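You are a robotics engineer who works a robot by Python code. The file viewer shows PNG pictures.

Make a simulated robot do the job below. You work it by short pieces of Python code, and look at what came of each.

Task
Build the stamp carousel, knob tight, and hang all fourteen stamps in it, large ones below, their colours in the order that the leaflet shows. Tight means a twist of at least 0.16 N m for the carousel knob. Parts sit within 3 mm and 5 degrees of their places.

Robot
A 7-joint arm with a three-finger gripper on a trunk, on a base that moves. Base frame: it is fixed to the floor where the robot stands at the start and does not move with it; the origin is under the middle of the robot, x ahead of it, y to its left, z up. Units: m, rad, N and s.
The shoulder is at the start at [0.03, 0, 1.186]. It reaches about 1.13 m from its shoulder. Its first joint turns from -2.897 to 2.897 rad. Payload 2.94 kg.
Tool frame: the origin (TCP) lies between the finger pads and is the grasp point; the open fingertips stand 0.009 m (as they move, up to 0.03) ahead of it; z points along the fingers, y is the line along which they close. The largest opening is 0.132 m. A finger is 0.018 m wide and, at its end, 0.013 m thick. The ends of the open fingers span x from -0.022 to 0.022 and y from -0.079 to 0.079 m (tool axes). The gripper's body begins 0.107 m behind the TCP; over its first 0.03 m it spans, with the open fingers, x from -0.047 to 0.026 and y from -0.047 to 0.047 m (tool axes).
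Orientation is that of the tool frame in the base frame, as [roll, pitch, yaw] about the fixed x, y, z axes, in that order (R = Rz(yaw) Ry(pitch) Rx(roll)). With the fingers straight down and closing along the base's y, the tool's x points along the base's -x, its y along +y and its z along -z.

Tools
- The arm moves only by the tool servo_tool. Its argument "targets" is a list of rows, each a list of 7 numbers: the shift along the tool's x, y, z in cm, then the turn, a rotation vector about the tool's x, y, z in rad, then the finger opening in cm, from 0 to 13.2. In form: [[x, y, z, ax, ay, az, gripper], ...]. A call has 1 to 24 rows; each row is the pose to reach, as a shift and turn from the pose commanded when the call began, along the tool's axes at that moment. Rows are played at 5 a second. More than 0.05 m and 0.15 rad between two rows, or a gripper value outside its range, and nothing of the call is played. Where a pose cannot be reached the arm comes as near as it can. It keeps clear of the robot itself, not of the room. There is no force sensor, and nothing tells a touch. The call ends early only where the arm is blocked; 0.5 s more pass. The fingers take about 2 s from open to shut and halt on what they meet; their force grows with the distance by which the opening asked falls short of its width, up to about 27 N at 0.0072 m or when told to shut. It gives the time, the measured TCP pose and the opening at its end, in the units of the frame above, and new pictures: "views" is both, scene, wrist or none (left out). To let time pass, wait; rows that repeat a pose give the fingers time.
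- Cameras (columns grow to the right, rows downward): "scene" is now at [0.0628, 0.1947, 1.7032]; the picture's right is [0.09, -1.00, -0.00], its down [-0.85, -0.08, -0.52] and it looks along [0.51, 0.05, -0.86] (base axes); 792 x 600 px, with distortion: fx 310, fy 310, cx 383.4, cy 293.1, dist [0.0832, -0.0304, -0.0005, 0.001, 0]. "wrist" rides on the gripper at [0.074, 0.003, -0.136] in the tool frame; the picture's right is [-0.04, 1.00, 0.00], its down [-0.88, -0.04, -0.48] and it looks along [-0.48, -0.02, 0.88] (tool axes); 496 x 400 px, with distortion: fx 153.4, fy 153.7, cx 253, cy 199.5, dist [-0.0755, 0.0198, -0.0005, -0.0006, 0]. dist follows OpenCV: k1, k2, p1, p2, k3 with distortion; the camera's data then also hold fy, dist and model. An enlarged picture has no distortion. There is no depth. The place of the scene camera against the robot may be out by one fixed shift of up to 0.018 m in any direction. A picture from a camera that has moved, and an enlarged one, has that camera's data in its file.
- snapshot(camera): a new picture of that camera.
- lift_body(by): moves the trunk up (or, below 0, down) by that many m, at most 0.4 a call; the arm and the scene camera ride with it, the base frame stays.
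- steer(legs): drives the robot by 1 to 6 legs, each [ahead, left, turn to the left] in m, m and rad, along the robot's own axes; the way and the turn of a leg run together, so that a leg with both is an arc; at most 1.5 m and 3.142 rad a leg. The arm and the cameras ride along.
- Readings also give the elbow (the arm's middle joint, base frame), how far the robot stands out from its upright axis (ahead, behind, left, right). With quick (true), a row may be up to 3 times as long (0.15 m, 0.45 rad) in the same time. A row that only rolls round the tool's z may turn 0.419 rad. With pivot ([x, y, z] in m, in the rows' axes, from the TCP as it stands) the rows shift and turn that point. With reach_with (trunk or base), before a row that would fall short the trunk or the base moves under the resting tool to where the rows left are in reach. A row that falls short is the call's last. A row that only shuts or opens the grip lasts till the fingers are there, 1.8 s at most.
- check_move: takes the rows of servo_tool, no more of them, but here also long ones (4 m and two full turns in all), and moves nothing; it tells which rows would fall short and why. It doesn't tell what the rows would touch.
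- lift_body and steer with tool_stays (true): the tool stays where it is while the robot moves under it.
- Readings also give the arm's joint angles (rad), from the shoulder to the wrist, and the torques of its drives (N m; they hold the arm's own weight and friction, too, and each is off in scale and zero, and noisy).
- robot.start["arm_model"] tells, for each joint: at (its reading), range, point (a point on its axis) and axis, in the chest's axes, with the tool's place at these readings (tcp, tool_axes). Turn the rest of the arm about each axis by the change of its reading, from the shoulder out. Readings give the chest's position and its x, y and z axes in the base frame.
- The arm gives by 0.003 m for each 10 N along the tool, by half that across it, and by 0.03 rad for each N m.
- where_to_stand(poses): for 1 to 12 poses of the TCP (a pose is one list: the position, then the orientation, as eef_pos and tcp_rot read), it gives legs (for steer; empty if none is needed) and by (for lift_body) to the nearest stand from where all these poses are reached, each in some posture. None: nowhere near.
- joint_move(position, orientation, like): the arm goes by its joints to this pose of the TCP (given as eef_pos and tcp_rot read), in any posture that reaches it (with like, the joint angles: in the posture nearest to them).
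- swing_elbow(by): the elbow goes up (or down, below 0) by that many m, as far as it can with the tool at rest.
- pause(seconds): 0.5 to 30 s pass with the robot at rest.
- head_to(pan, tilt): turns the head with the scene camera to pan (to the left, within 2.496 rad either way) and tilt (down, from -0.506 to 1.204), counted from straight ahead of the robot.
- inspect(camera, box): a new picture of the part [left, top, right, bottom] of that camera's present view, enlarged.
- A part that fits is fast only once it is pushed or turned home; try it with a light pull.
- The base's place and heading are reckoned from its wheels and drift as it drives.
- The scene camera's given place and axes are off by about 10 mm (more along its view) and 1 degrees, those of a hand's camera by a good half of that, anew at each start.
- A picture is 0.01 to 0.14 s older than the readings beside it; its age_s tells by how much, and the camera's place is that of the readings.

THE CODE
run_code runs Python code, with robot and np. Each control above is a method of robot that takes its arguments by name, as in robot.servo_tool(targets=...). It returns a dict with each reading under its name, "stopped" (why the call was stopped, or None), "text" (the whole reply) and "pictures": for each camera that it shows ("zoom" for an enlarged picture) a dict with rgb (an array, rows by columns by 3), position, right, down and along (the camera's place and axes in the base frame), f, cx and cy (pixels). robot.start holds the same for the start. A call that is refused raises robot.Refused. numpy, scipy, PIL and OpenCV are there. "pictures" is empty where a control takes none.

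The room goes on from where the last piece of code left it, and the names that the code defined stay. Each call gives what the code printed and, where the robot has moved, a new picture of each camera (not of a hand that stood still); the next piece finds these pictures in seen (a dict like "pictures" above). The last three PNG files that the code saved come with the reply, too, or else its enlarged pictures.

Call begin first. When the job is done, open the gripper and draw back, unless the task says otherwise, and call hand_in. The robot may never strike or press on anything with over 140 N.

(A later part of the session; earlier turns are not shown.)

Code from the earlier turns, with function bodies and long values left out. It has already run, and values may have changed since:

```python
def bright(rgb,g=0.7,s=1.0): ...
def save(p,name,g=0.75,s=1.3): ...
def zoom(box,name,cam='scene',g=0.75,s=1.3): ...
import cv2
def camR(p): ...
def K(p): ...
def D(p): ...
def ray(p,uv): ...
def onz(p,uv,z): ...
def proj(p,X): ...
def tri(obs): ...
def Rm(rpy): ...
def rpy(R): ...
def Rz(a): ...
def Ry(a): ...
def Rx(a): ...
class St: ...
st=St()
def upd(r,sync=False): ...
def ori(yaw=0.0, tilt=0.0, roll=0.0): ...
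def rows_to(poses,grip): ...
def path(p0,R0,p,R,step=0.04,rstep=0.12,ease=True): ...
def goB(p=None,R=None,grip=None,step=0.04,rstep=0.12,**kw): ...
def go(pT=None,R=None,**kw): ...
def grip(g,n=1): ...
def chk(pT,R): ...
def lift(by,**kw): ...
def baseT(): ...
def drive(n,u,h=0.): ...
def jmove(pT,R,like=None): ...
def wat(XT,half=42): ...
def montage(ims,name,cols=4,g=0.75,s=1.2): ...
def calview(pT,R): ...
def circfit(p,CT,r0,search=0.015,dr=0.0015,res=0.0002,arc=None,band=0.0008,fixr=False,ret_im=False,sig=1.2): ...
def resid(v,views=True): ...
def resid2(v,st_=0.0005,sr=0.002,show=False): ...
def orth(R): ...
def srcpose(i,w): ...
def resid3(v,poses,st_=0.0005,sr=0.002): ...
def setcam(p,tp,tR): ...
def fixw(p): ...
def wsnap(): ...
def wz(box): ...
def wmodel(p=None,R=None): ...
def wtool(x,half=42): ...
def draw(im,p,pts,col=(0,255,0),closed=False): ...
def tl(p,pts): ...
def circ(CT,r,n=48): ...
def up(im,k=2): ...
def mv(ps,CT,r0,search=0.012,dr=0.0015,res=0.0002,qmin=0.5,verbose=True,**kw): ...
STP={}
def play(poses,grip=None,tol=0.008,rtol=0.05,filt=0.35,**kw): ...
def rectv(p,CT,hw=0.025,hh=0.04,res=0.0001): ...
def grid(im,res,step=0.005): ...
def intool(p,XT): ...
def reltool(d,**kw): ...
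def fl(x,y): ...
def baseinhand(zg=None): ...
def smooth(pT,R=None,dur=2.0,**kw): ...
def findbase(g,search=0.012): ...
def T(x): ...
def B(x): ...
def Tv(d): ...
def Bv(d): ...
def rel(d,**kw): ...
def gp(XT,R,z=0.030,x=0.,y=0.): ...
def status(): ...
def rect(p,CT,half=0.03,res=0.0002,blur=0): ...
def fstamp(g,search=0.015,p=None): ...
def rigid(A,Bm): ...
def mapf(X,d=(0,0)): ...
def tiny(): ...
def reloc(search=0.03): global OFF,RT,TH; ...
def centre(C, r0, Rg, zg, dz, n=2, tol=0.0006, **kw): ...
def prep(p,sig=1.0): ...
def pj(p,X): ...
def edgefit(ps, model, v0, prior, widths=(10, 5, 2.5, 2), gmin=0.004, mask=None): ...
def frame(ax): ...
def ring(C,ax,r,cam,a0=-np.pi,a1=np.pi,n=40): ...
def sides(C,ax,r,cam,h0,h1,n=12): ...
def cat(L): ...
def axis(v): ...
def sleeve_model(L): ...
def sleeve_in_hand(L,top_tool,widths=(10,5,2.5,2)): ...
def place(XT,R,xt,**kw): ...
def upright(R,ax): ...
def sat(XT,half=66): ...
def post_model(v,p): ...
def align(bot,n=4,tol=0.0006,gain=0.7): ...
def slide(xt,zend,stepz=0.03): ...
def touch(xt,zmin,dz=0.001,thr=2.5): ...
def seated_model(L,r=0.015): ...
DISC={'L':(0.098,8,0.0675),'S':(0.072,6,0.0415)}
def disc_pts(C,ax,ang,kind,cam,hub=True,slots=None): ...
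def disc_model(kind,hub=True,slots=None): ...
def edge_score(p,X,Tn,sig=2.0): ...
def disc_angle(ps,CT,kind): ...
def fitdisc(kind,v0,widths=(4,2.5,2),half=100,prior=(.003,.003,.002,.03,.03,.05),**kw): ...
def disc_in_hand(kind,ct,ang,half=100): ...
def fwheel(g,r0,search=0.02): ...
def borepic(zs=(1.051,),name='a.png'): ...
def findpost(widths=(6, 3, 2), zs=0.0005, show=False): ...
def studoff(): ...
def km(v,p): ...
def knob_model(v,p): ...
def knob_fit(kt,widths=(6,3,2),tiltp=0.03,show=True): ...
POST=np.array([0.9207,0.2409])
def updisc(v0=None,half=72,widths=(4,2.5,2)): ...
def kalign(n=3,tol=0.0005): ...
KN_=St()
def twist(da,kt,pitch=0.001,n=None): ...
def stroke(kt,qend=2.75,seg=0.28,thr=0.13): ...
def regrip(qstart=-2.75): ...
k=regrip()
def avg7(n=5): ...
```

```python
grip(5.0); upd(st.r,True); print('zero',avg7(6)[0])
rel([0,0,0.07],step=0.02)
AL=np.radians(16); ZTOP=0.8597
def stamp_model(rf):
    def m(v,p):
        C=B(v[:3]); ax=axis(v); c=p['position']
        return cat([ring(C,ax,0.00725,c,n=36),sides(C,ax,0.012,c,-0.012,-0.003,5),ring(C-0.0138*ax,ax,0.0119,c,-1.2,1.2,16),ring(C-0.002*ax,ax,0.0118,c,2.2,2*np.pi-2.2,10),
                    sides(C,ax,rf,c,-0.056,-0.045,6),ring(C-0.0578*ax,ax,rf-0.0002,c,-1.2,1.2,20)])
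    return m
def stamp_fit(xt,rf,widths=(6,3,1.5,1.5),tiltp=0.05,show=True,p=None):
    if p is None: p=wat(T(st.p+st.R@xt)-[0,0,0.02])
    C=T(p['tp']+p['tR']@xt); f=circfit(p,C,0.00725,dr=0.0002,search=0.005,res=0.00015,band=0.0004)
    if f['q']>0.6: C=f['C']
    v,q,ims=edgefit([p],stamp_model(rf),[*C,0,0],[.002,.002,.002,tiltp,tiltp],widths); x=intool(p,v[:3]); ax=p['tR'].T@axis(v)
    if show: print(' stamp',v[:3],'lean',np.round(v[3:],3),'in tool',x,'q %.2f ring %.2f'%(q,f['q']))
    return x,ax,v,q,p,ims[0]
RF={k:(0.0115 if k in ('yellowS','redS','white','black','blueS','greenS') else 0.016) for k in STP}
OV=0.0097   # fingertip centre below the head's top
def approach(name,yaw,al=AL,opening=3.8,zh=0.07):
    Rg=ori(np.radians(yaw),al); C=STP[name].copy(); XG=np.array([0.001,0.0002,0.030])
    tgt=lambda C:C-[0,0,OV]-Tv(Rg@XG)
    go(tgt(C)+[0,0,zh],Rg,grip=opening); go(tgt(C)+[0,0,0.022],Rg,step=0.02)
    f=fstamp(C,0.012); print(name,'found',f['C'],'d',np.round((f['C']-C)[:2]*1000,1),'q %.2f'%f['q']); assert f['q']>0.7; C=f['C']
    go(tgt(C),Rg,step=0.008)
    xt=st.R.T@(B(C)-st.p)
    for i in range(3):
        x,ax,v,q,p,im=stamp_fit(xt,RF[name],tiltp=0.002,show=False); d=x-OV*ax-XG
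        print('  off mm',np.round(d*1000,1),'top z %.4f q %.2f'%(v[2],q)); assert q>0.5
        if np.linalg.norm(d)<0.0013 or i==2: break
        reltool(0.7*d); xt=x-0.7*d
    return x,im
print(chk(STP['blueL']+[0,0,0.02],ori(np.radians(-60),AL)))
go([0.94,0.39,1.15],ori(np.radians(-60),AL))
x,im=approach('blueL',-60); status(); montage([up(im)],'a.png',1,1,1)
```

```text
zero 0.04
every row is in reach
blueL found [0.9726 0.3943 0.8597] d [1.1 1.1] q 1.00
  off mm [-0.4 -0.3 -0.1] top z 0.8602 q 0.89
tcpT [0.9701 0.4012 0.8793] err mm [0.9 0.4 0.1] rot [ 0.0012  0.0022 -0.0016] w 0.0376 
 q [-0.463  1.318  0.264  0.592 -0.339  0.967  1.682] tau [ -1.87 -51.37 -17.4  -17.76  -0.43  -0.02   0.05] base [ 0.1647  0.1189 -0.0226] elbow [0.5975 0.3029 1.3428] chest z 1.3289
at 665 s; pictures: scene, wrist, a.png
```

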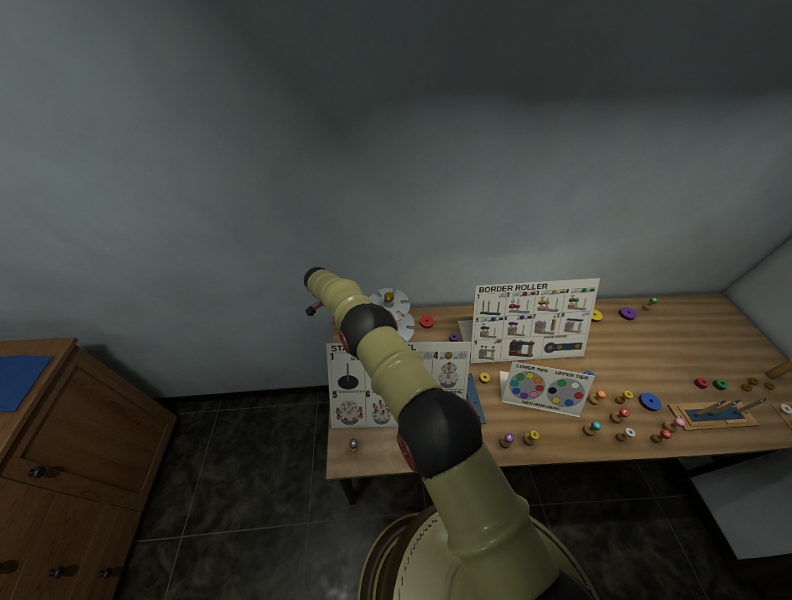

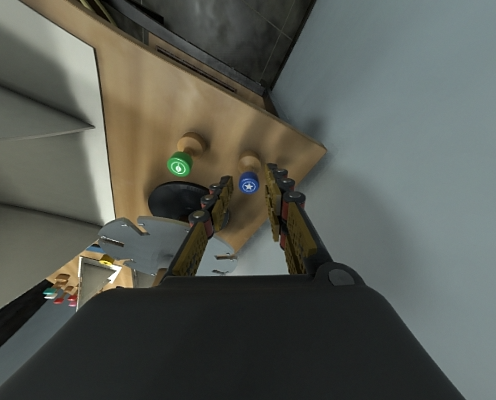

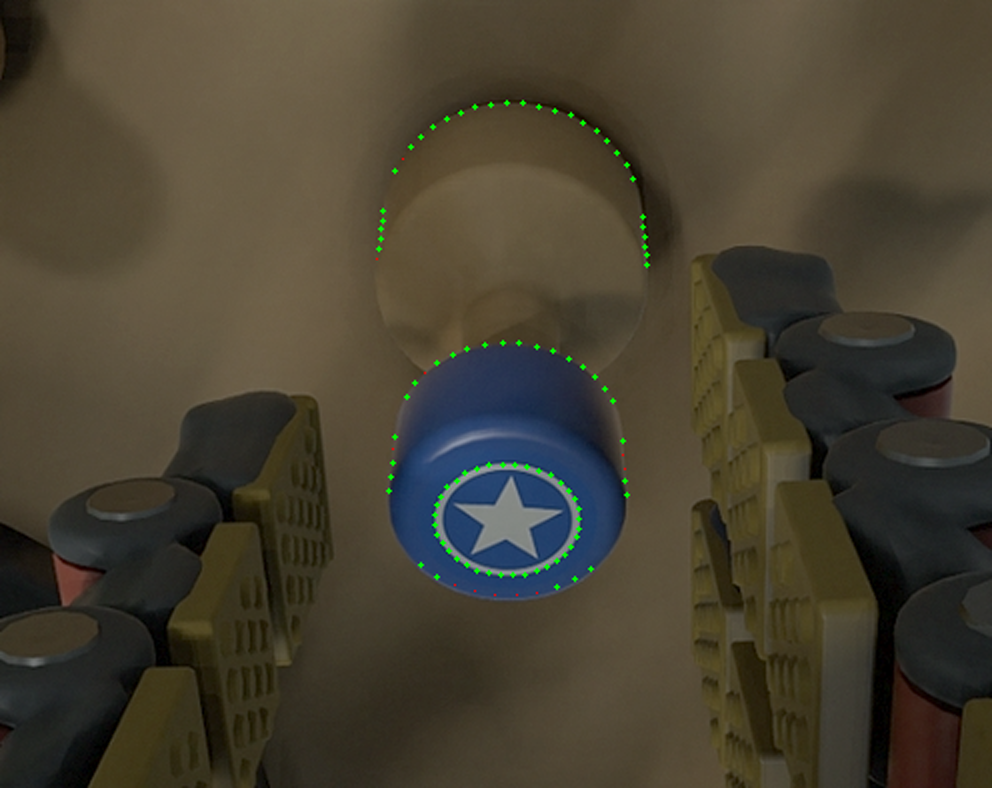

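```python
def pinch(name,x):
    grip(1.8,1); w=st.w
    rel([0,0,0.015],step=0.006)
    x,ax,v,q,p,im=stamp_fit(x,RF[name]); print('  width',w,st.w); assert 0.019<st.w<0.026 and v[2]>ZTOP+0.010
    return x,ax,im
x,ax,im1=pinch('blueL',x)
TIER={'L':dict(z=0.8967,R=0.098,seat=0.0745,N=8),'S':dict(z=1.0206,R=0.072,seat=0.0485,N=6)}
def pol(r,b,z): return np.array([POST[0]+r*np.cos(b),POST[1]+r*np.sin(b),z])
def hand_mask(p,uv):
    # hide what the fingers and the held stamp cover
    m=np.zeros(p['rgb'].shape[:2],np.uint8); h=max(p['w'],0.024)/2
    for x0,x1,s in [(-.012,.012,-1),(-.025,.025,1)]:
        pts=[[xx,s*(h+yy),zz] for xx in (x0,x1) for yy,zz in ((-.001,.032),(.015,.032),(.024,.003),(.028,-.05),(.03,-.09),(0,-.09))]
        cv2.fillConvexPoly(m,cv2.convexHull(np.round(pj(p,np.array(tl(p,pts)))).astype(np.int32)),1)
    if getattr(st,'held',None) is not None:
        x_,a_,rf=st.held; C=p['tp']+p['tR']@x_; A=p['tR']@a_
        pts=np.vstack([ring(C-d*A,A,r+0.001,p['position'],n=12)[0] for d,r in ((0,.012),(.014,.012),(.043,rf),(.06,rf))])
        cv2.fillConvexPoly(m,cv2.convexHull(np.round(pj(p,pts)).astype(np.int32)),1)
    i=np.clip(np.round(uv).astype(int),0,[m.shape[1]-1,m.shape[0]-1]); return m[i[:,1],i[:,0]]==0
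def tier_fit(kind,bear,coarse=False,half=100):
    # returns centre, height and the bearing of the slot nearest to 'bear'
    t=TIER[kind]; p=wat(pol(t['R']*0.6,bear,t['z']),half if kind=='L' else 0.8*half); N=t['N']; ax=np.array([0,0,1.])
    sl=[-2,-1,0,1] if kind=='L' else [-2,-1,0,1,2]
    if kind=='L': sl=[-2,-1,0,1,2]
    if coarse:
        A=bear+np.arange(-np.pi/N,np.pi/N,0.006); sc=[]
        for a in A:
            X,Tn=disc_pts(B([*POST,t['z']]),ax,a,kind,p['position'],False,sl); ok=hand_mask(p,pj(p,X)); sc.append(edge_score(p,X[ok],Tn[ok])/ok.sum())
        bear=A[int(np.argmax(sc))]
    m=lambda v,p: disc_pts(B(v[:3]),ax,v[3],kind,p['position'],False,sl)
    v,q,ims=edgefit([p],m,[*POST,t['z'],bear],[.002,.002,.001,.05],(5,3,2),mask=hand_mask,gmin=0.003)
    return v,q,p,ims[0]
def Rb(b,al=AL): return ori(b-np.pi,al)
st.held=(x,ax,RF['blueL'])
b0=np.radians(80.4)
go(pol(0.15,b0,0.96),Rb(b0),step=0.02)
place(pol(0.122,b0,TIER['L']['z']+0.025),Rb(b0),x,step=0.015); status()
x,ax,v,q,p,im2=stamp_fit(x,RF['blueL'])
v,q,p,im3=tier_fit('L',b0,True); print(v,np.degrees(v[3]),q)
montage([im1,im2],'a.png',2,1,1); montage([up(im3)],'b.png',1,1,1)
```

```text
stamp [0.9734 0.3937 0.8756] lean [-0.006 -0.001] in tool [-0.0026 -0.      0.02  ] q 0.88 ring 1.00
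  width 0.0234 0.0234
tcpT [0.9413 0.3704 0.9385] err mm [-0.7  0.8 -1.1] rot [ 0.0049 -0.0003  0.0004] w 0.0234 
 q [-0.426  1.234  0.253  0.623 -0.248  1.185  2.255] tau [ -1.76 -51.53 -17.87 -17.82  -0.46   0.36   0.07] base [ 0.1647  0.1189 -0.0226] elbow [0.597  0.2915 1.3821] chest z 1.3288
 stamp [0.9404 0.3619 0.9208] lean [-0.01  -0.002] in tool [-0.0027 -0.      0.0201] q 0.81 ring 1.00
code73:28: RuntimeWarning: invalid value encountered in scalar divide
  X,Tn=disc_pts(B([*POST,t['z']]),ax,a,kind,p['position'],False,sl); ok=hand_mask(p,pj(p,X)); sc.append(edge_score(p,X[ok],Tn[ok])/ok.sum())
[0.9207 0.2409 0.8967 1.0165] 58.243774677078505 0.0
at 671 s; pictures: scene, wrist, a.png, b.png
```

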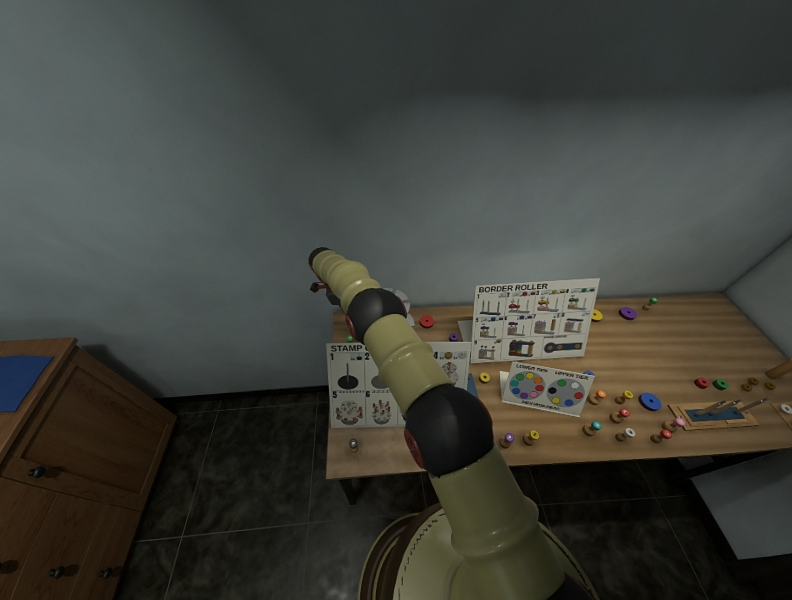

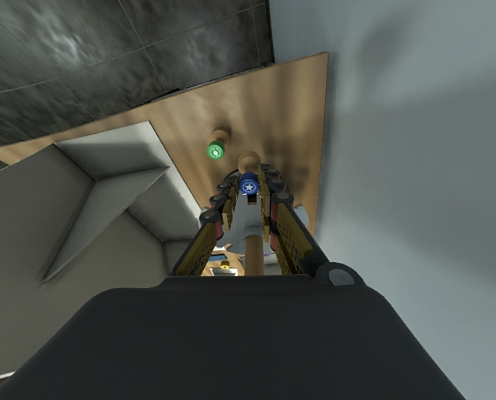

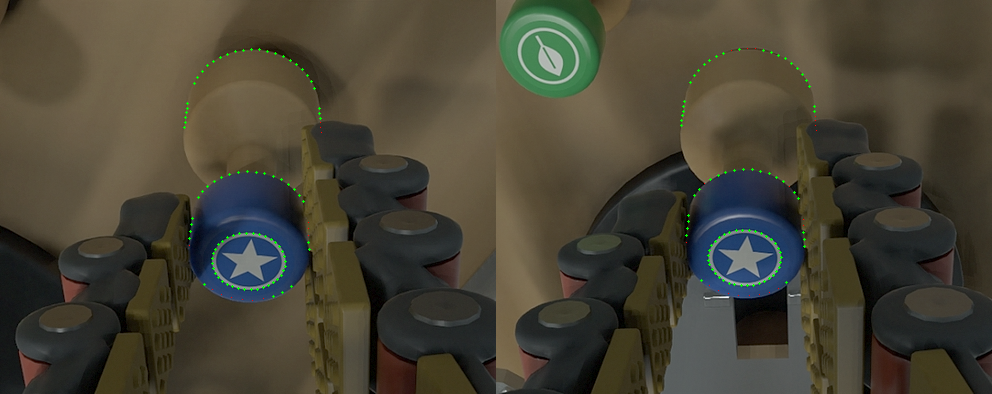

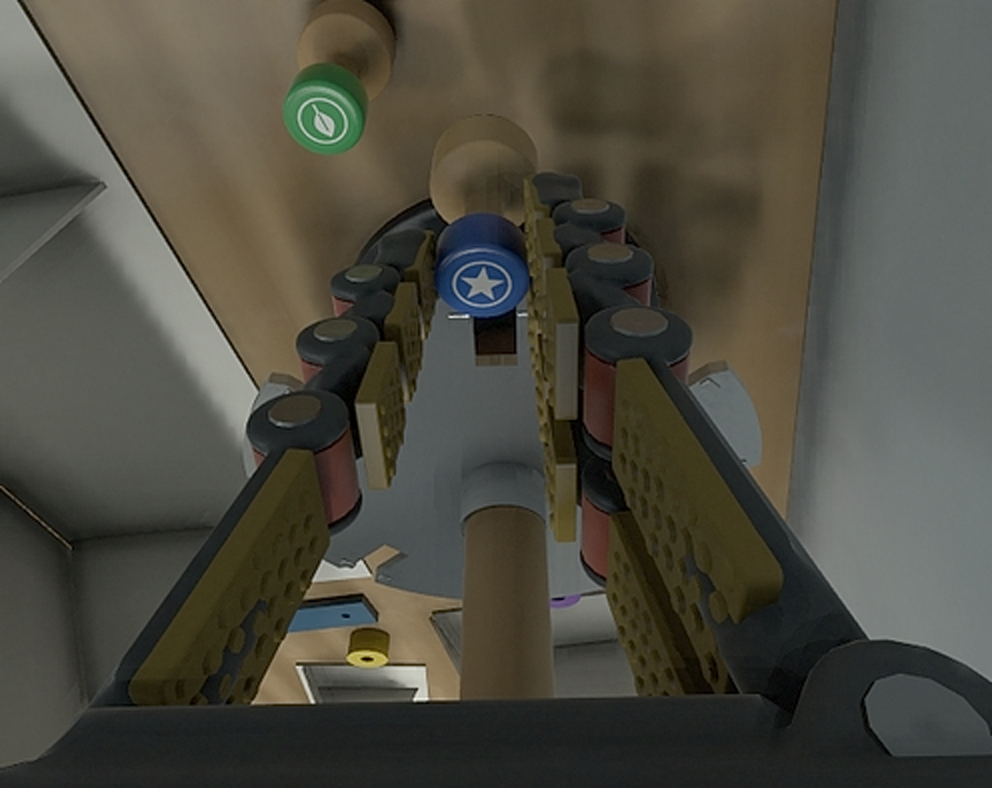

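```python
def tier_fit(kind,bear,coarse=0.,half=100,zp=0.001):
    t=TIER[kind]; p=wat(pol(t['R']*0.5,bear,t['z']),half if kind=='L' else 0.85*half); N=t['N']; ax=np.array([0,0,1.])
    def pts(C,a,p):
        c=p['position']; Re=DISC[kind][2]; d=Bv([np.cos(a),np.sin(a),0]); tt_=np.cross(ax,d)
        X=[C+r*d+s*0.0065*tt_ for s in (1,-1) for r in np.linspace(Re+0.001,t['R']-0.011,9)]+[C+Re*d+y*tt_ for y in np.linspace(-.005,.005,6)]
        L=[disc_pts(C,ax,a,kind,c,False),(np.array(X),np.array([d]*18+[tt_]*6))]
        if kind=='L': L+=[sides(C,ax,0.015,c,0.022,0.06,8),ring(C+0.019*ax,ax,0.015,c,-1.2,1.2,10)]
        else: L+=[sides(C,ax,0.016,c,0.002,0.017,4),ring(C+0.0468*ax,ax,0.012,c,n=24)]
        return cat(L)
    if coarse:
        A=bear+np.arange(-coarse,coarse,0.006); sc=[]
        for a in A:
            X,Tn=pts(B([*POST,t['z']]),a,p); ok=hand_mask(p,pj(p,X)); sc.append(edge_score(p,X[ok],Tn[ok]))
        bear=A[int(np.argmax(sc))]
    v,q,ims=edgefit([p],lambda v,p:pts(B(v[:3]),v[3],p),[*POST,t['z'],bear],[.002,.002,zp,.05],(5,3,2),mask=hand_mask,gmin=0.003)
    return v,q,p,ims[0]
v,q,p,im3=tier_fit('L',b0,0.15); print(v,np.degrees(v[3]),q)
montage([up(im3)],'b.png',1,1,1)
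```

```text
[0.9208 0.2408 0.8951 1.3951] 79.93294500976269 0.7721518987341772
at 671 s; pictures: b.png
```

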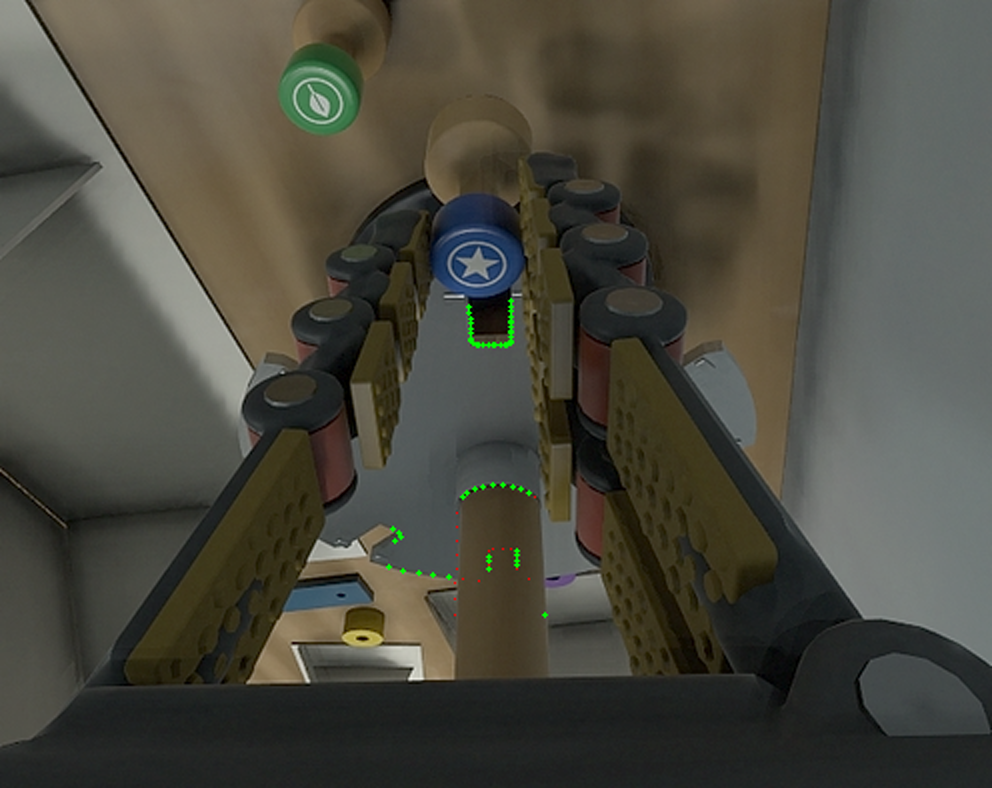

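```python
def hand_mask(p,uv):
    m=np.zeros(p['rgb'].shape[:2],np.uint8); h=max(p['w'],0.024)/2
    for x0,x1,s in [(-.011,.011,-1),(-.024,.024,1)]:
        for seg in [((h-.001,.032),(h+.015,.032),(h+.023,.006),(h+.023,-.055),(h+.001,-.055)),((h+.003,-.05),(h+.023,-.05),(.045,-.105),(.022,-.105))]:
            pts=[[xx,s*yy,zz] for xx in (x0,x1) for yy,zz in seg]
            cv2.fillConvexPoly(m,cv2.convexHull(np.round(pj(p,np.array(tl(p,pts)))).astype(np.int32)),1)
    y=pj(p,np.array(tl(p,[[0.026,0,-0.107]])))[0,1]; m[max(0,int(y)-3):]=1
    if getattr(st,'held',None) is not None:
        x_,a_,rf=st.held; C=p['tp']+p['tR']@x_; A=p['tR']@a_
        pts=np.vstack([ring(C-d*A,A,r+0.001,p['position'],n=12)[0] for d,r in ((0,.012),(.014,.012),(.043,rf),(.06,rf))])
        cv2.fillConvexPoly(m,cv2.convexHull(np.round(pj(p,pts)).astype(np.int32)),1)
    i=np.clip(np.round(uv).astype(int),0,[m.shape[1]-1,m.shape[0]-1]); return m[i[:,1],i[:,0]]==0
def where(kind,b,coarse=0.,show=True):
    # neck of the held stamp against the slot: radial, lateral, gap under the head
    v,q,p,im=tier_fit(kind,b,coarse); x_,a_,_=st.held
    top=T(p['tp']+p['tR']@x_); A=Tv(p['tR']@a_); nk=top-A*(top[2]-v[2]+0.0025)/A[2]
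    d=np.array([np.cos(v[3]),np.sin(v[3]),0]); t=np.array([-d[1],d[0],0]); e=nk-v[:3]
    o=np.array([e@d,e@t,top[2]-0.014-v[2]])
    if show: print('  slot %.1f deg centre'%np.degrees(v[3]),v[:3],'q %.2f | r,lat,gap mm'%q,np.round(o*1000,1))
    return o,v,q,d,t,im
o,v,q,d,t,im=where('L',b0); b=v[3]
rel(d*(0.110-o[0])-t*o[1]+np.array([0,0,0.009-o[2]]),step=0.006)
o,v,q,d,t,im1=where('L',b); b=v[3]
rel(d*(0.080-o[0])-0.7*t*o[1]+np.array([0,0,0.7*(0.009-o[2])]),step=0.005)
o,v,q,d,t,im2=where('L',b); b=v[3]
x2,ax2,vs,qs,p,im3=stamp_fit(x,RF['blueL']); status()
montage([im1,im2,im3],'a.png',3,1,1)
```

```text
slot 80.2 deg centre [0.9211 0.2405 0.8948] q 0.79 | r,lat,gap mm [123.    1.4  12.1]
  slot 80.0 deg centre [0.9201 0.242  0.8963] q 0.65 | r,lat,gap mm [108.8  -0.5   7.5]
  slot 79.6 deg centre [0.9209 0.2415 0.8962] q 0.61 | r,lat,gap mm [79.9  0.9  9.2]
 stamp [0.9344 0.3204 0.9195] lean [-0.009  0.001] in tool [-0.0026  0.      0.0199] q 0.80 ring 1.00
tcpT [0.9361 0.3281 0.9383] err mm [ 0.3 -0.3  0.5] rot [ 0.0009  0.0006 -0.0001] w 0.0234 
 q [-0.38   1.143  0.319  0.719 -0.265  1.108  2.236] tau [ -1.18 -50.17 -17.56 -16.89  -0.36   0.3    0.  ] base [ 0.1647  0.1189 -0.0226] elbow [0.6005 0.2689 1.4084] chest z 1.3296
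at 674 s; pictures: scene, wrist, a.png
```

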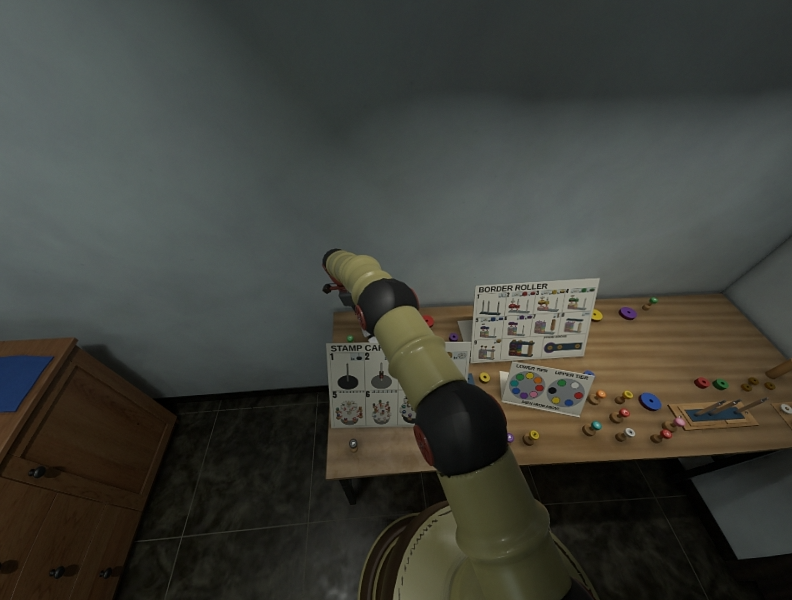

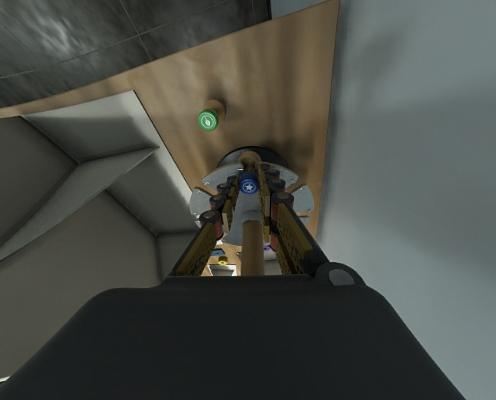

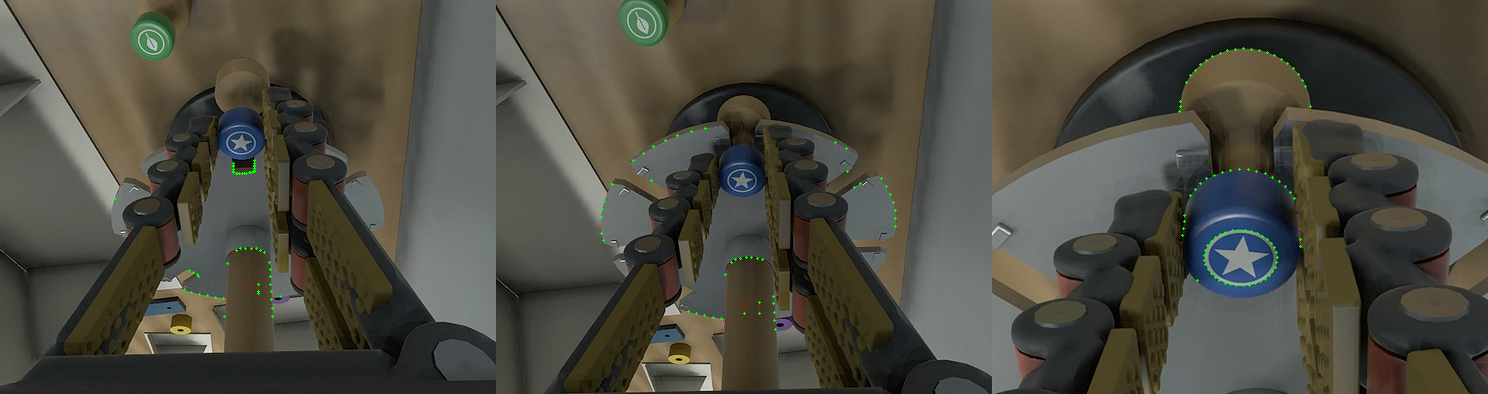

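```python
def arc(db,step=0.035):
    n=max(2,int(np.ceil(abs(db)/step))); Cc=B([*POST,0]); ts=np.arange(1,n+3)/(n+2); s=0.5*(0.5-0.5*np.cos(np.pi*ts))+0.5*ts
    play([(Cc+Rz(db*a)@(st.cp-Cc),Rz(db*a)@st.cR) for a in s])
rel(d*(0.0768-o[0]),step=0.003)
arc(np.radians(10)); b+=np.radians(10)
o,v,q,d,t,im1=where('L',b,0.25); b=v[3]
x2,ax2,vs,qs,p,im3=stamp_fit(x,RF['blueL']); status()
montage([im1,im3],'a.png',3,1,1)
```

```text
slot 88.3 deg centre [0.9213 0.2424 0.8967] q 0.63 | r,lat,gap mm [76.2  1.2  9. ]
 stamp [0.9221 0.3189 0.9199] lean [-0.012  0.007] in tool [-0.0026  0.      0.0198] q 0.77 ring 1.00
tcpT [0.9228 0.327  0.9386] err mm [0.9 0.2 0.3] rot [-0.0036 -0.0034 -0.0017] w 0.0234 
 q [-0.394  1.047  0.387  0.82  -0.312  1.002  2.126] tau [ -2.03 -48.39 -17.16 -16.49  -0.32   0.48   0.07] base [ 0.1647  0.1189 -0.0226] elbow [0.5896 0.2714 1.4336] chest z 1.3297
at 677 s; pictures: scene, wrist, a.png
```

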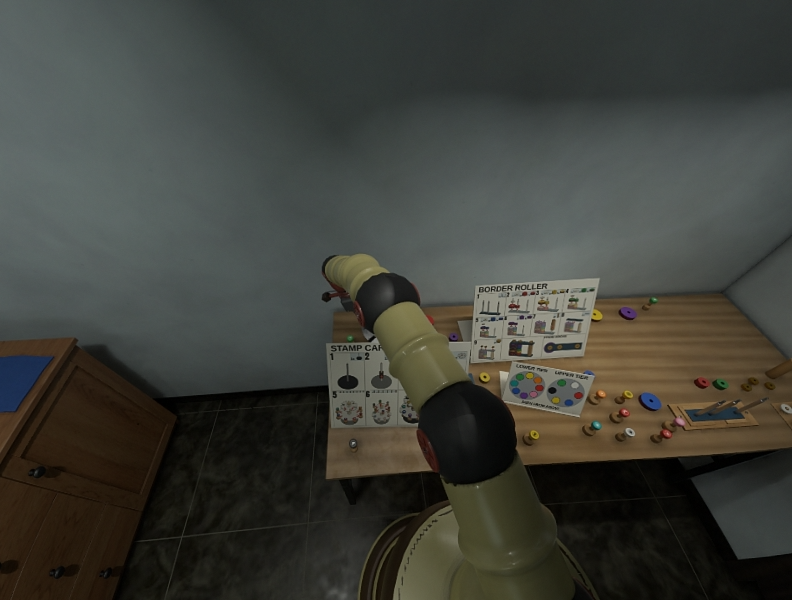

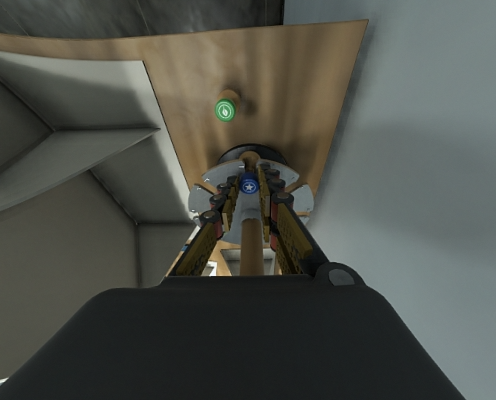

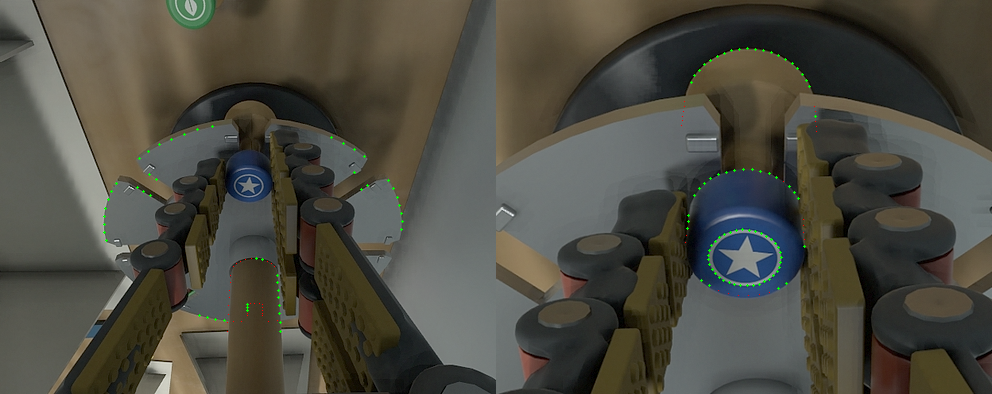

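```python
def seat(kind,b,name,gap=0.0036):
    t_=TIER[kind]
    for i in range(4):
        o,v,q,d,t,im=where(kind,b,0.12 if i==0 else 0); b=v[3]; assert q>0.4
        e=np.array([t_['seat']-o[0],-o[1],gap-o[2]])
        assert abs(e[0])<0.006 and abs(e[1])<0.003
        if (-0.0009<e[0]<0.0008 and abs(e[1])<0.0013 and -0.0012<e[2]<0.001) or i==3: break
        g=0.85 if i==0 else 0.6
        rel(g*(d*e[0]+0.7*t*e[1]+np.array([0,0,e[2]])),step=0.002)
    grip(3.1,1); st.held=None
    reltool([0,0,-0.012],step=0.004); reltool([0,0,-0.025],grip=4.5,step=0.012)
    return check(kind,b,name)
def check(kind,b,name):
    t_=TIER[kind]
    v,q,p,im=tier_fit(kind,b,0.06)
    top=np.array([v[0]+t_['seat']*np.cos(v[3]),v[1]+t_['seat']*np.sin(v[3]),v[2]+0.014]); p2=wat(top-[0,0,0.015])
    x,ax,vs,qs,p2,im2=stamp_fit(intool(p2,top),RF[name],p=p2,show=False)
    d=np.array([np.cos(v[3]),np.sin(v[3]),0]); t=np.array([-d[1],d[0],0]); e=vs[:3]-v[:3]
    print(' HUNG',name,'slot %.1f deg r %.1f lat %.1f top %.1f mm lean'%(np.degrees(v[3]),e@d*1000,e@t*1000,e[2]*1000),np.round(np.degrees(vs[3:]),1),'q %.2f %.2f'%(q,qs))
    return v[3],[im,im2]
arc(np.radians(125.8)-b-o[1]/o[0]); b=np.radians(125)
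b,ims=seat('L',b,'blueL'); status(); montage(ims,'a.png',2,1,1); BL=b
```

```text
slot 128.1 deg centre [0.9199 0.2445 0.898 ] q 0.67 | r,lat,gap mm [73.1 -0.5  8.6]
  slot 127.6 deg centre [0.9202 0.2422 0.8966] q 0.61 | r,lat,gap mm [76.9 -0.8  5.1]
  slot 128.6 deg centre [0.9201 0.2438 0.8979] q 0.55 | r,lat,gap mm [73.1 -1.3  3.6]
  slot 127.9 deg centre [0.92   0.2441 0.8983] q 0.54 | r,lat,gap mm [73.9  0.4  2. ]
 HUNG blueL slot 127.0 deg r 74.2 lat 0.5 top 12.9 mm lean [-0.1  0.1] q 0.60 0.92
tcpT [0.8631 0.3178 0.9688] err mm [0.2 0.5 0.1] rot [-0.003   0.0002 -0.0012] w 0.045 
 q [-0.417  0.707  0.572  1.175 -0.452  0.663  1.676] tau [ -0.64 -41.44 -16.5  -15.04  -0.23   0.11  -0.01] base [ 0.1647  0.1189 -0.0226] elbow [0.5418 0.2601 1.5251] chest z 1.3295
at 688 s; pictures: scene, wrist, a.png
```

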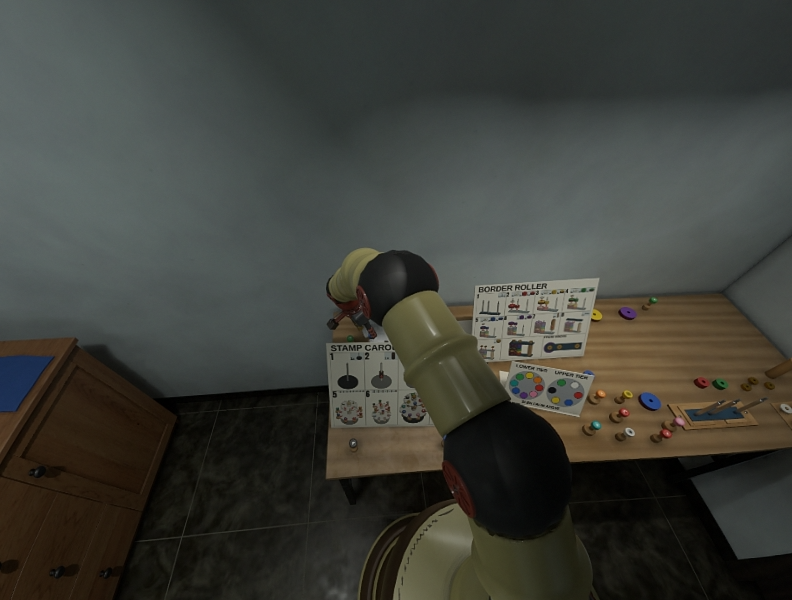

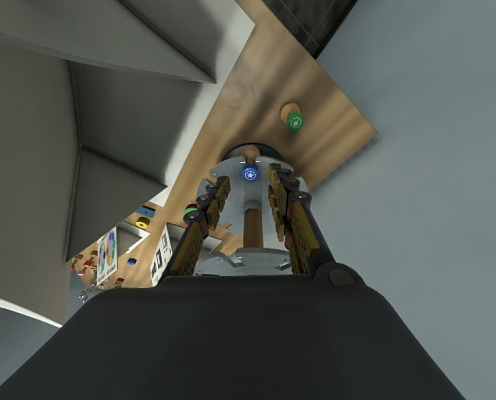

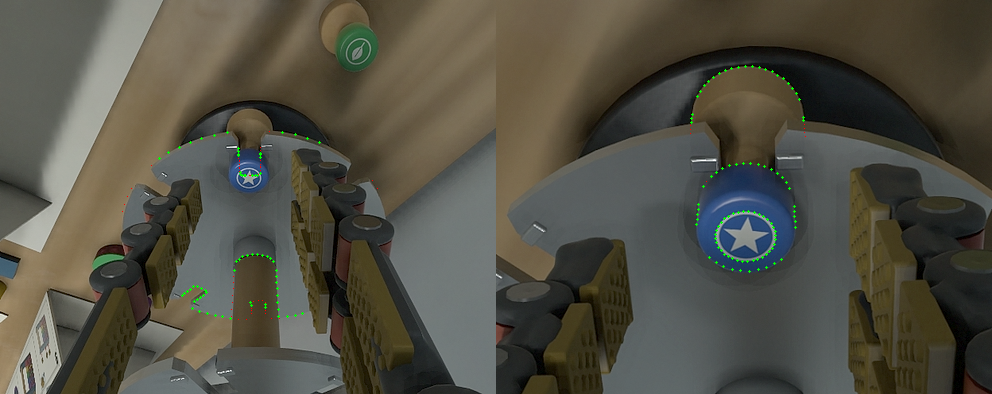

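```python
def disc_pts2(C,ang,kind,cam,nrim=10):
    Rr,N,Re=DISC[kind]; ax=np.array([0,0,1.]); X=[];Tn=[]
    def add(P,t,nrm):
        X.append(P);Tn.append(t)
        v=cam-P
        if nrm@v>0.12*np.linalg.norm(v): X.append(P-0.005*ax);Tn.append(t)
    for k in range(N):
        a=ang+2*np.pi*k/N; d=Bv([np.cos(a),np.sin(a),0]); t=np.cross(ax,d)
        for s in (1,-1):
            for r in np.linspace(Re+0.001,Rr-0.011,9 if k==0 else 5): X.append(C+r*d+s*0.0065*t);Tn.append(d)
        for y in np.linspace(-.004,.004,5 if k==0 else 3): X.append(C+Re*d+y*t);Tn.append(t)
        m=0.012/Rr
        for b in np.linspace(a+m,a+2*np.pi/N-m,nrim):
            d2=Bv([np.cos(b),np.sin(b),0]); add(C+Rr*d2,np.cross(ax,d2),d2)
    return np.array(X),np.array(Tn)
HUNG={'L':[],'S':[]}
def tier_fit(kind,bear,coarse=0.,half=100,zp=0.0007,filled=()):
    t=TIER[kind]; p=wat(pol(t['R']*0.5,bear,t['z']),half if kind=='L' else 0.85*half); N=t['N']; ax=np.array([0,0,1.]); c=p['position']
    C0=B([*POST,t['z']])
    def base_pts(a):
        L=[disc_pts2(C0,a,kind,c)]
        if kind=='L': L+=[sides(C0,ax,0.015,c,0.022,0.06,8),ring(C0+0.019*ax,ax,0.015,c,-1.2,1.2,10)]
        else: L+=[sides(C0,ax,0.016,c,0.002,0.017,4),ring(C0+0.0468*ax,ax,0.012,c,n=24)]
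        n0=len(L[0][0]); X,Tn=cat(L)
        # drop disc points behind the centre column or behind hanging stamps
        vis=np.ones(len(X),bool); cols=[(C0,0.0175,0.13 if kind=='L' else 0.047)]
        for k in filled: aa=a+2*np.pi*k/N; cols.append((C0+t['seat']*Bv([np.cos(aa),np.sin(aa),0]),0.0135,0.015))
        for Cc,r,h in cols:
            for z in np.linspace(0.0001,h,14):
                s=(Cc[2]+z-X[:n0,2])/(c[2]-X[:n0,2]); Q=X[:n0]+s[:,None]*(c-X[:n0]); vis[:n0]&=np.linalg.norm(Q[:,:2]-Cc[:2],axis=1)>r
        return X[vis],Tn[vis],np.arange(len(X))[vis]<n0
    if coarse:
        A=bear+np.arange(-coarse,coarse,0.006); sc=[]
        for a in A:
            X,Tn,_=base_pts(a); ok=hand_mask(p,pj(p,X)); sc.append(edge_score(p,X[ok],Tn[ok],1.5))
        bear=A[int(np.argmax(sc))]
    X0,T0,isd=base_pts(bear)
    def m(v,p):
        Rr=Rz(v[3]-bear); X=X0-C0; Tn=T0.copy(); X[isd]=X[isd]@Rr.T; Tn[isd]=Tn[isd]@Rr.T; return X+B(v[:3]),Tn
    v,q,ims=edgefit([p],m,[*POST,t['z'],bear],[.001,.001,zp,.05],(3.5,2.5,1.5),mask=hand_mask,gmin=0.003)
    return v,q,p,ims[0]
def filled(kind,incl): return tuple(range(0 if incl else 1,len(HUNG[kind])+(0 if incl else 1)))
def where(kind,b,coarse=0.,show=True):
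    v,q,p,im=tier_fit(kind,b,coarse,filled=filled(kind,False)); x_,a_,_=st.held
    top=T(p['tp']+p['tR']@x_); A=Tv(p['tR']@a_); nk=top-A*(top[2]-v[2]+0.0025)/A[2]
    d=np.array([np.cos(v[3]),np.sin(v[3]),0]); t=np.array([-d[1],d[0],0]); e=nk-v[:3]
    o=np.array([e@d,e@t,top[2]-0.014-v[2]])
    if show: print('  slot %.1f deg centre'%np.degrees(v[3]),v[:3],'q %.2f | r,lat,gap mm'%q,np.round(o*1000,1))
    return o,v,q,d,t,im
def check(kind,b,name):
    t_=TIER[kind]
    if name not in HUNG[kind]: HUNG[kind].append(name)
    v,q,p,im=tier_fit(kind,b,0.06,filled=filled(kind,True))
    top=np.array([v[0]+t_['seat']*np.cos(v[3]),v[1]+t_['seat']*np.sin(v[3]),v[2]+0.014]); p2=wat(top-[0,0,0.015]); setcam(p2,p['tp'],p['tR'])
    x,ax,vs,qs,p2,im2=stamp_fit(intool(p2,top),RF[name],p=p2,show=False)
    d=np.array([np.cos(v[3]),np.sin(v[3]),0]); t=np.array([-d[1],d[0],0]); e=vs[:3]-v[:3]
    print(' HUNG',name,'slot %.1f deg r %.1f lat %.1f top %.1f mm lean'%(np.degrees(v[3]),e@d*1000,e@t*1000,e[2]*1000),np.round(np.degrees(vs[3:]),1),'q %.2f %.2f'%(q,qs),'centre',v[:3])
    return v[3],[im,im2]
b,ims=check('L',BL,'blueL'); montage([up(ims[0])],'a.png',1,1,1)
```

```text
HUNG blueL slot 126.4 deg r 77.3 lat 1.1 top 14.8 mm lean [-0.1  0.1] q 0.89 0.91 centre [0.9211 0.2416 0.8969]
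at 688 s; pictures: a.png
```

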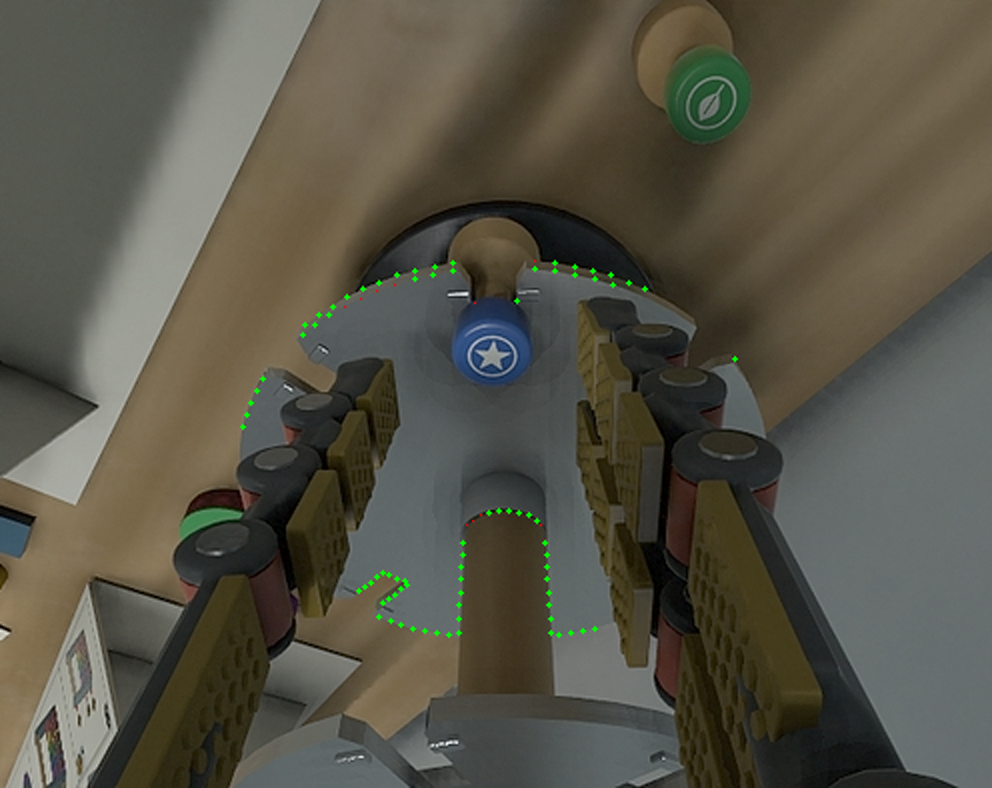

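```python
TIER['L']['seat']=0.0740; TIER['S']['seat']=0.0480
def check(kind,b,name,coarse=0.06):
    t_=TIER[kind]
    if name not in HUNG[kind]: HUNG[kind].append(name)
    v,q,p,im=tier_fit(kind,b,coarse,filled=filled(kind,True))
    top=np.array([v[0]+t_['seat']*np.cos(v[3]),v[1]+t_['seat']*np.sin(v[3]),v[2]+0.014]); p2=wat(top-[0,0,0.015]); setcam(p2,p['tp'],p['tR'])
    x,ax,vs,qs,p2,im2=stamp_fit(intool(p2,top),RF[name],p=p2,show=False)
    d=np.array([np.cos(v[3]),np.sin(v[3]),0]); t=np.array([-d[1],d[0],0]); e=vs[:3]-v[:3]
    c=T(p['position']); S2=c+(vs[:3]-c)*(top[2]-c[2])/(vs[2]-c[2]); e2=S2-v[:3]
    print(' HUNG',name,'slot %.1f deg r %.1f (%.1f) lat %.1f top %.1f mm lean'%(np.degrees(v[3]),e2@d*1000,e@d*1000,e2@t*1000,e[2]*1000),np.round(np.degrees(vs[3:]),1),'q %.2f %.2f'%(q,qs),'centre',v[:3])
    st.hung=dict(x=intool(p,S2),r=e2@d,lat=e2@t,top=e[2],d=d,t=t,lean=np.linalg.norm(vs[3:]))
    return v[3],[im,im2]
def nudge(kind,b,name):
    XG=np.array([0.001,0.0002,0.030]); up_=st.cR.T@np.array([0,0,1.])
    for i in range(3):
        h=st.hung; dd=h['x']-0.0062*up_-XG
        if np.linalg.norm(dd)<0.001: break
        reltool(dd if i==0 else 0.7*dd,grip=3.3,step=0.008); b,ims=check(kind,b,name,0)
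    h=st.hung; grip(2.0,1); print(' w',st.w)
    rel([0,0,0.001]); x,ax,vs,qs,p,im=stamp_fit(h['x'],RF[name]); st.held=(x,ax,RF[name]); HUNG[kind].remove(name)
    return seat(kind,b,name,gap=0.001)
b,ims=check('L',b,'blueL')
b,ims=nudge('L',b,'blueL'); montage(ims,'a.png',2,1,1); BL=b
```

```text
HUNG blueL slot 126.4 deg r 76.8 (77.2) lat 1.2 top 14.6 mm lean [-0.1  0.1] q 0.89 0.92 centre [0.9211 0.2416 0.8968]
 HUNG blueL slot 126.7 deg r 76.8 (76.9) lat 0.7 top 14.1 mm lean [0.  0.1] q 0.93 0.88 centre [0.9206 0.2412 0.8971]
 w 0.0235
 stamp [0.8735 0.3026 0.9115] lean [ 0.001 -0.   ] in tool [-0.0002 -0.0001  0.0231] q 0.90 ring 1.00
  slot 126.7 deg centre [0.9203 0.2414 0.8962] q 0.87 | r,lat,gap mm [77.1  0.9  1.3]
  slot 127.0 deg centre [0.9201 0.2416 0.8969] q 0.89 | r,lat,gap mm [75.1  0.2  2. ]
  slot 126.9 deg centre [0.9207 0.2412 0.896 ] q 0.87 | r,lat,gap mm [74.6 -0.7  1.8]
 HUNG blueL slot 126.9 deg r 73.8 (74.0) lat -0.3 top 14.2 mm lean [ 0.1 -0. ] q 0.90 0.88 centre [0.9206 0.2419 0.8962]
at 696 s; pictures: scene, wrist, a.png
```

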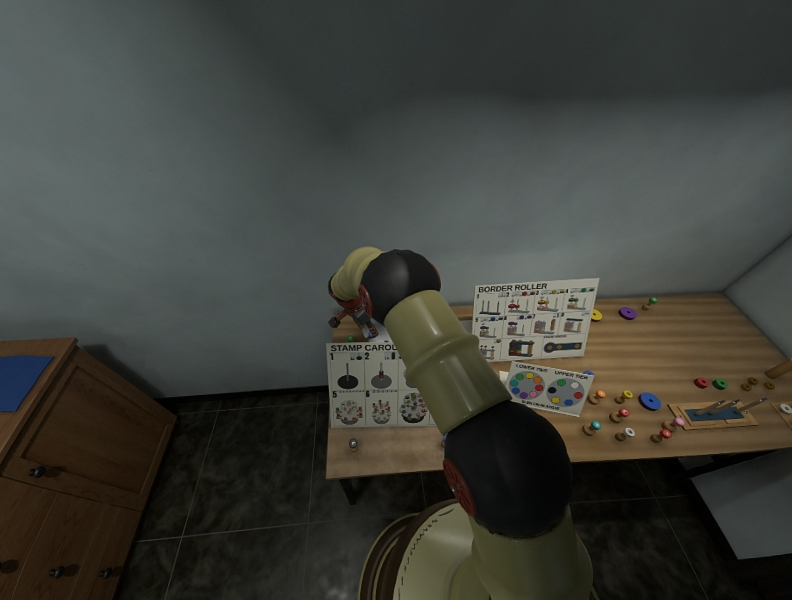

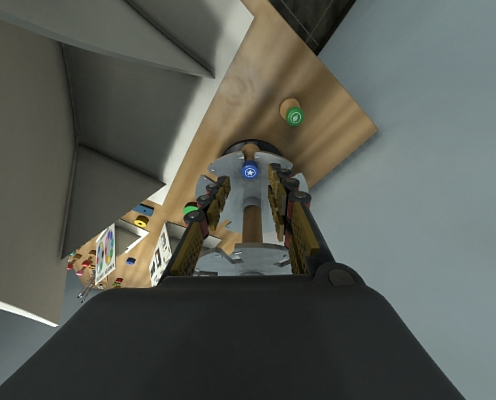

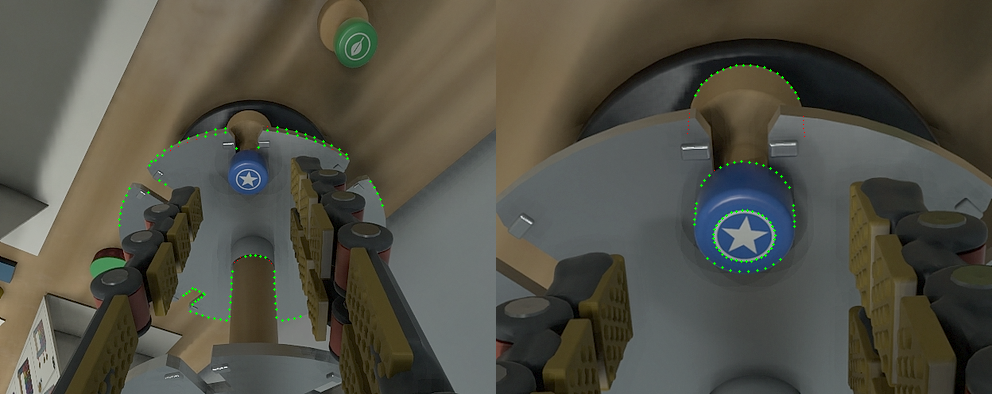

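```python
ZS=1.21
def leave(kind):
    if kind=='L':
        b=np.radians(103); go(pol(0.122,b,1.0),Rb(b),step=0.025); go(pol(0.122,b,ZS),Rb(b))
    else:
        c=T(st.cp); go([c[0],c[1],ZS])
def above(name,yaw,z=1.0,al=AL):
    C=STP[name]; Rg=ori(np.radians(yaw),al); go([C[0],C[1],ZS],Rg); go([C[0],C[1],z],Rg,grip=3.8)
leave('L'); above('teal',-20); status()
w=wsnap(); wl=wat([0.64,-0.39,0.86],80)
x,im=approach('teal',-20); status()
montage([bright(wl['rgb']),im],'a.png',2,1,1)
```

```text
tcpT [ 0.5626 -0.3666  0.9981] err mm [ 0.6 -0.1 -0.6] rot [ 0.0012 -0.0013  0.0026] w 0.0379 
 q [ 0.983  0.358  0.773  1.489  0.545  0.34  -1.155] tau [ -1.63 -33.13 -15.52 -13.12   0.18  -0.09   0.05] base [ 0.1647  0.1189 -0.0226] elbow [ 0.3593 -0.1317  1.5976] chest z 1.3293
teal found [ 0.5605 -0.3642  0.8597] d [-0.1  1.8] q 1.00
  off mm [-0.9  0.6  0.7] top z 0.8597 q 0.93
  off mm [0.3 0.4 0.6] top z 0.8589 q 0.93
tcpT [ 0.5541 -0.3624  0.8793] err mm [-0.2 -0.4  0.1] rot [-0.0009  0.0001 -0.0032] w 0.0379 
 q [ 0.986  0.492  0.997  1.25   0.78   0.239 -1.4  ] tau [ -1.96 -34.65 -14.53 -10.58   0.1   -0.09   0.04] base [ 0.1647  0.1189 -0.0226] elbow [ 0.3715 -0.1672  1.5019] chest z 1.3293
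at 712 s; pictures: scene, wrist, a.png
```

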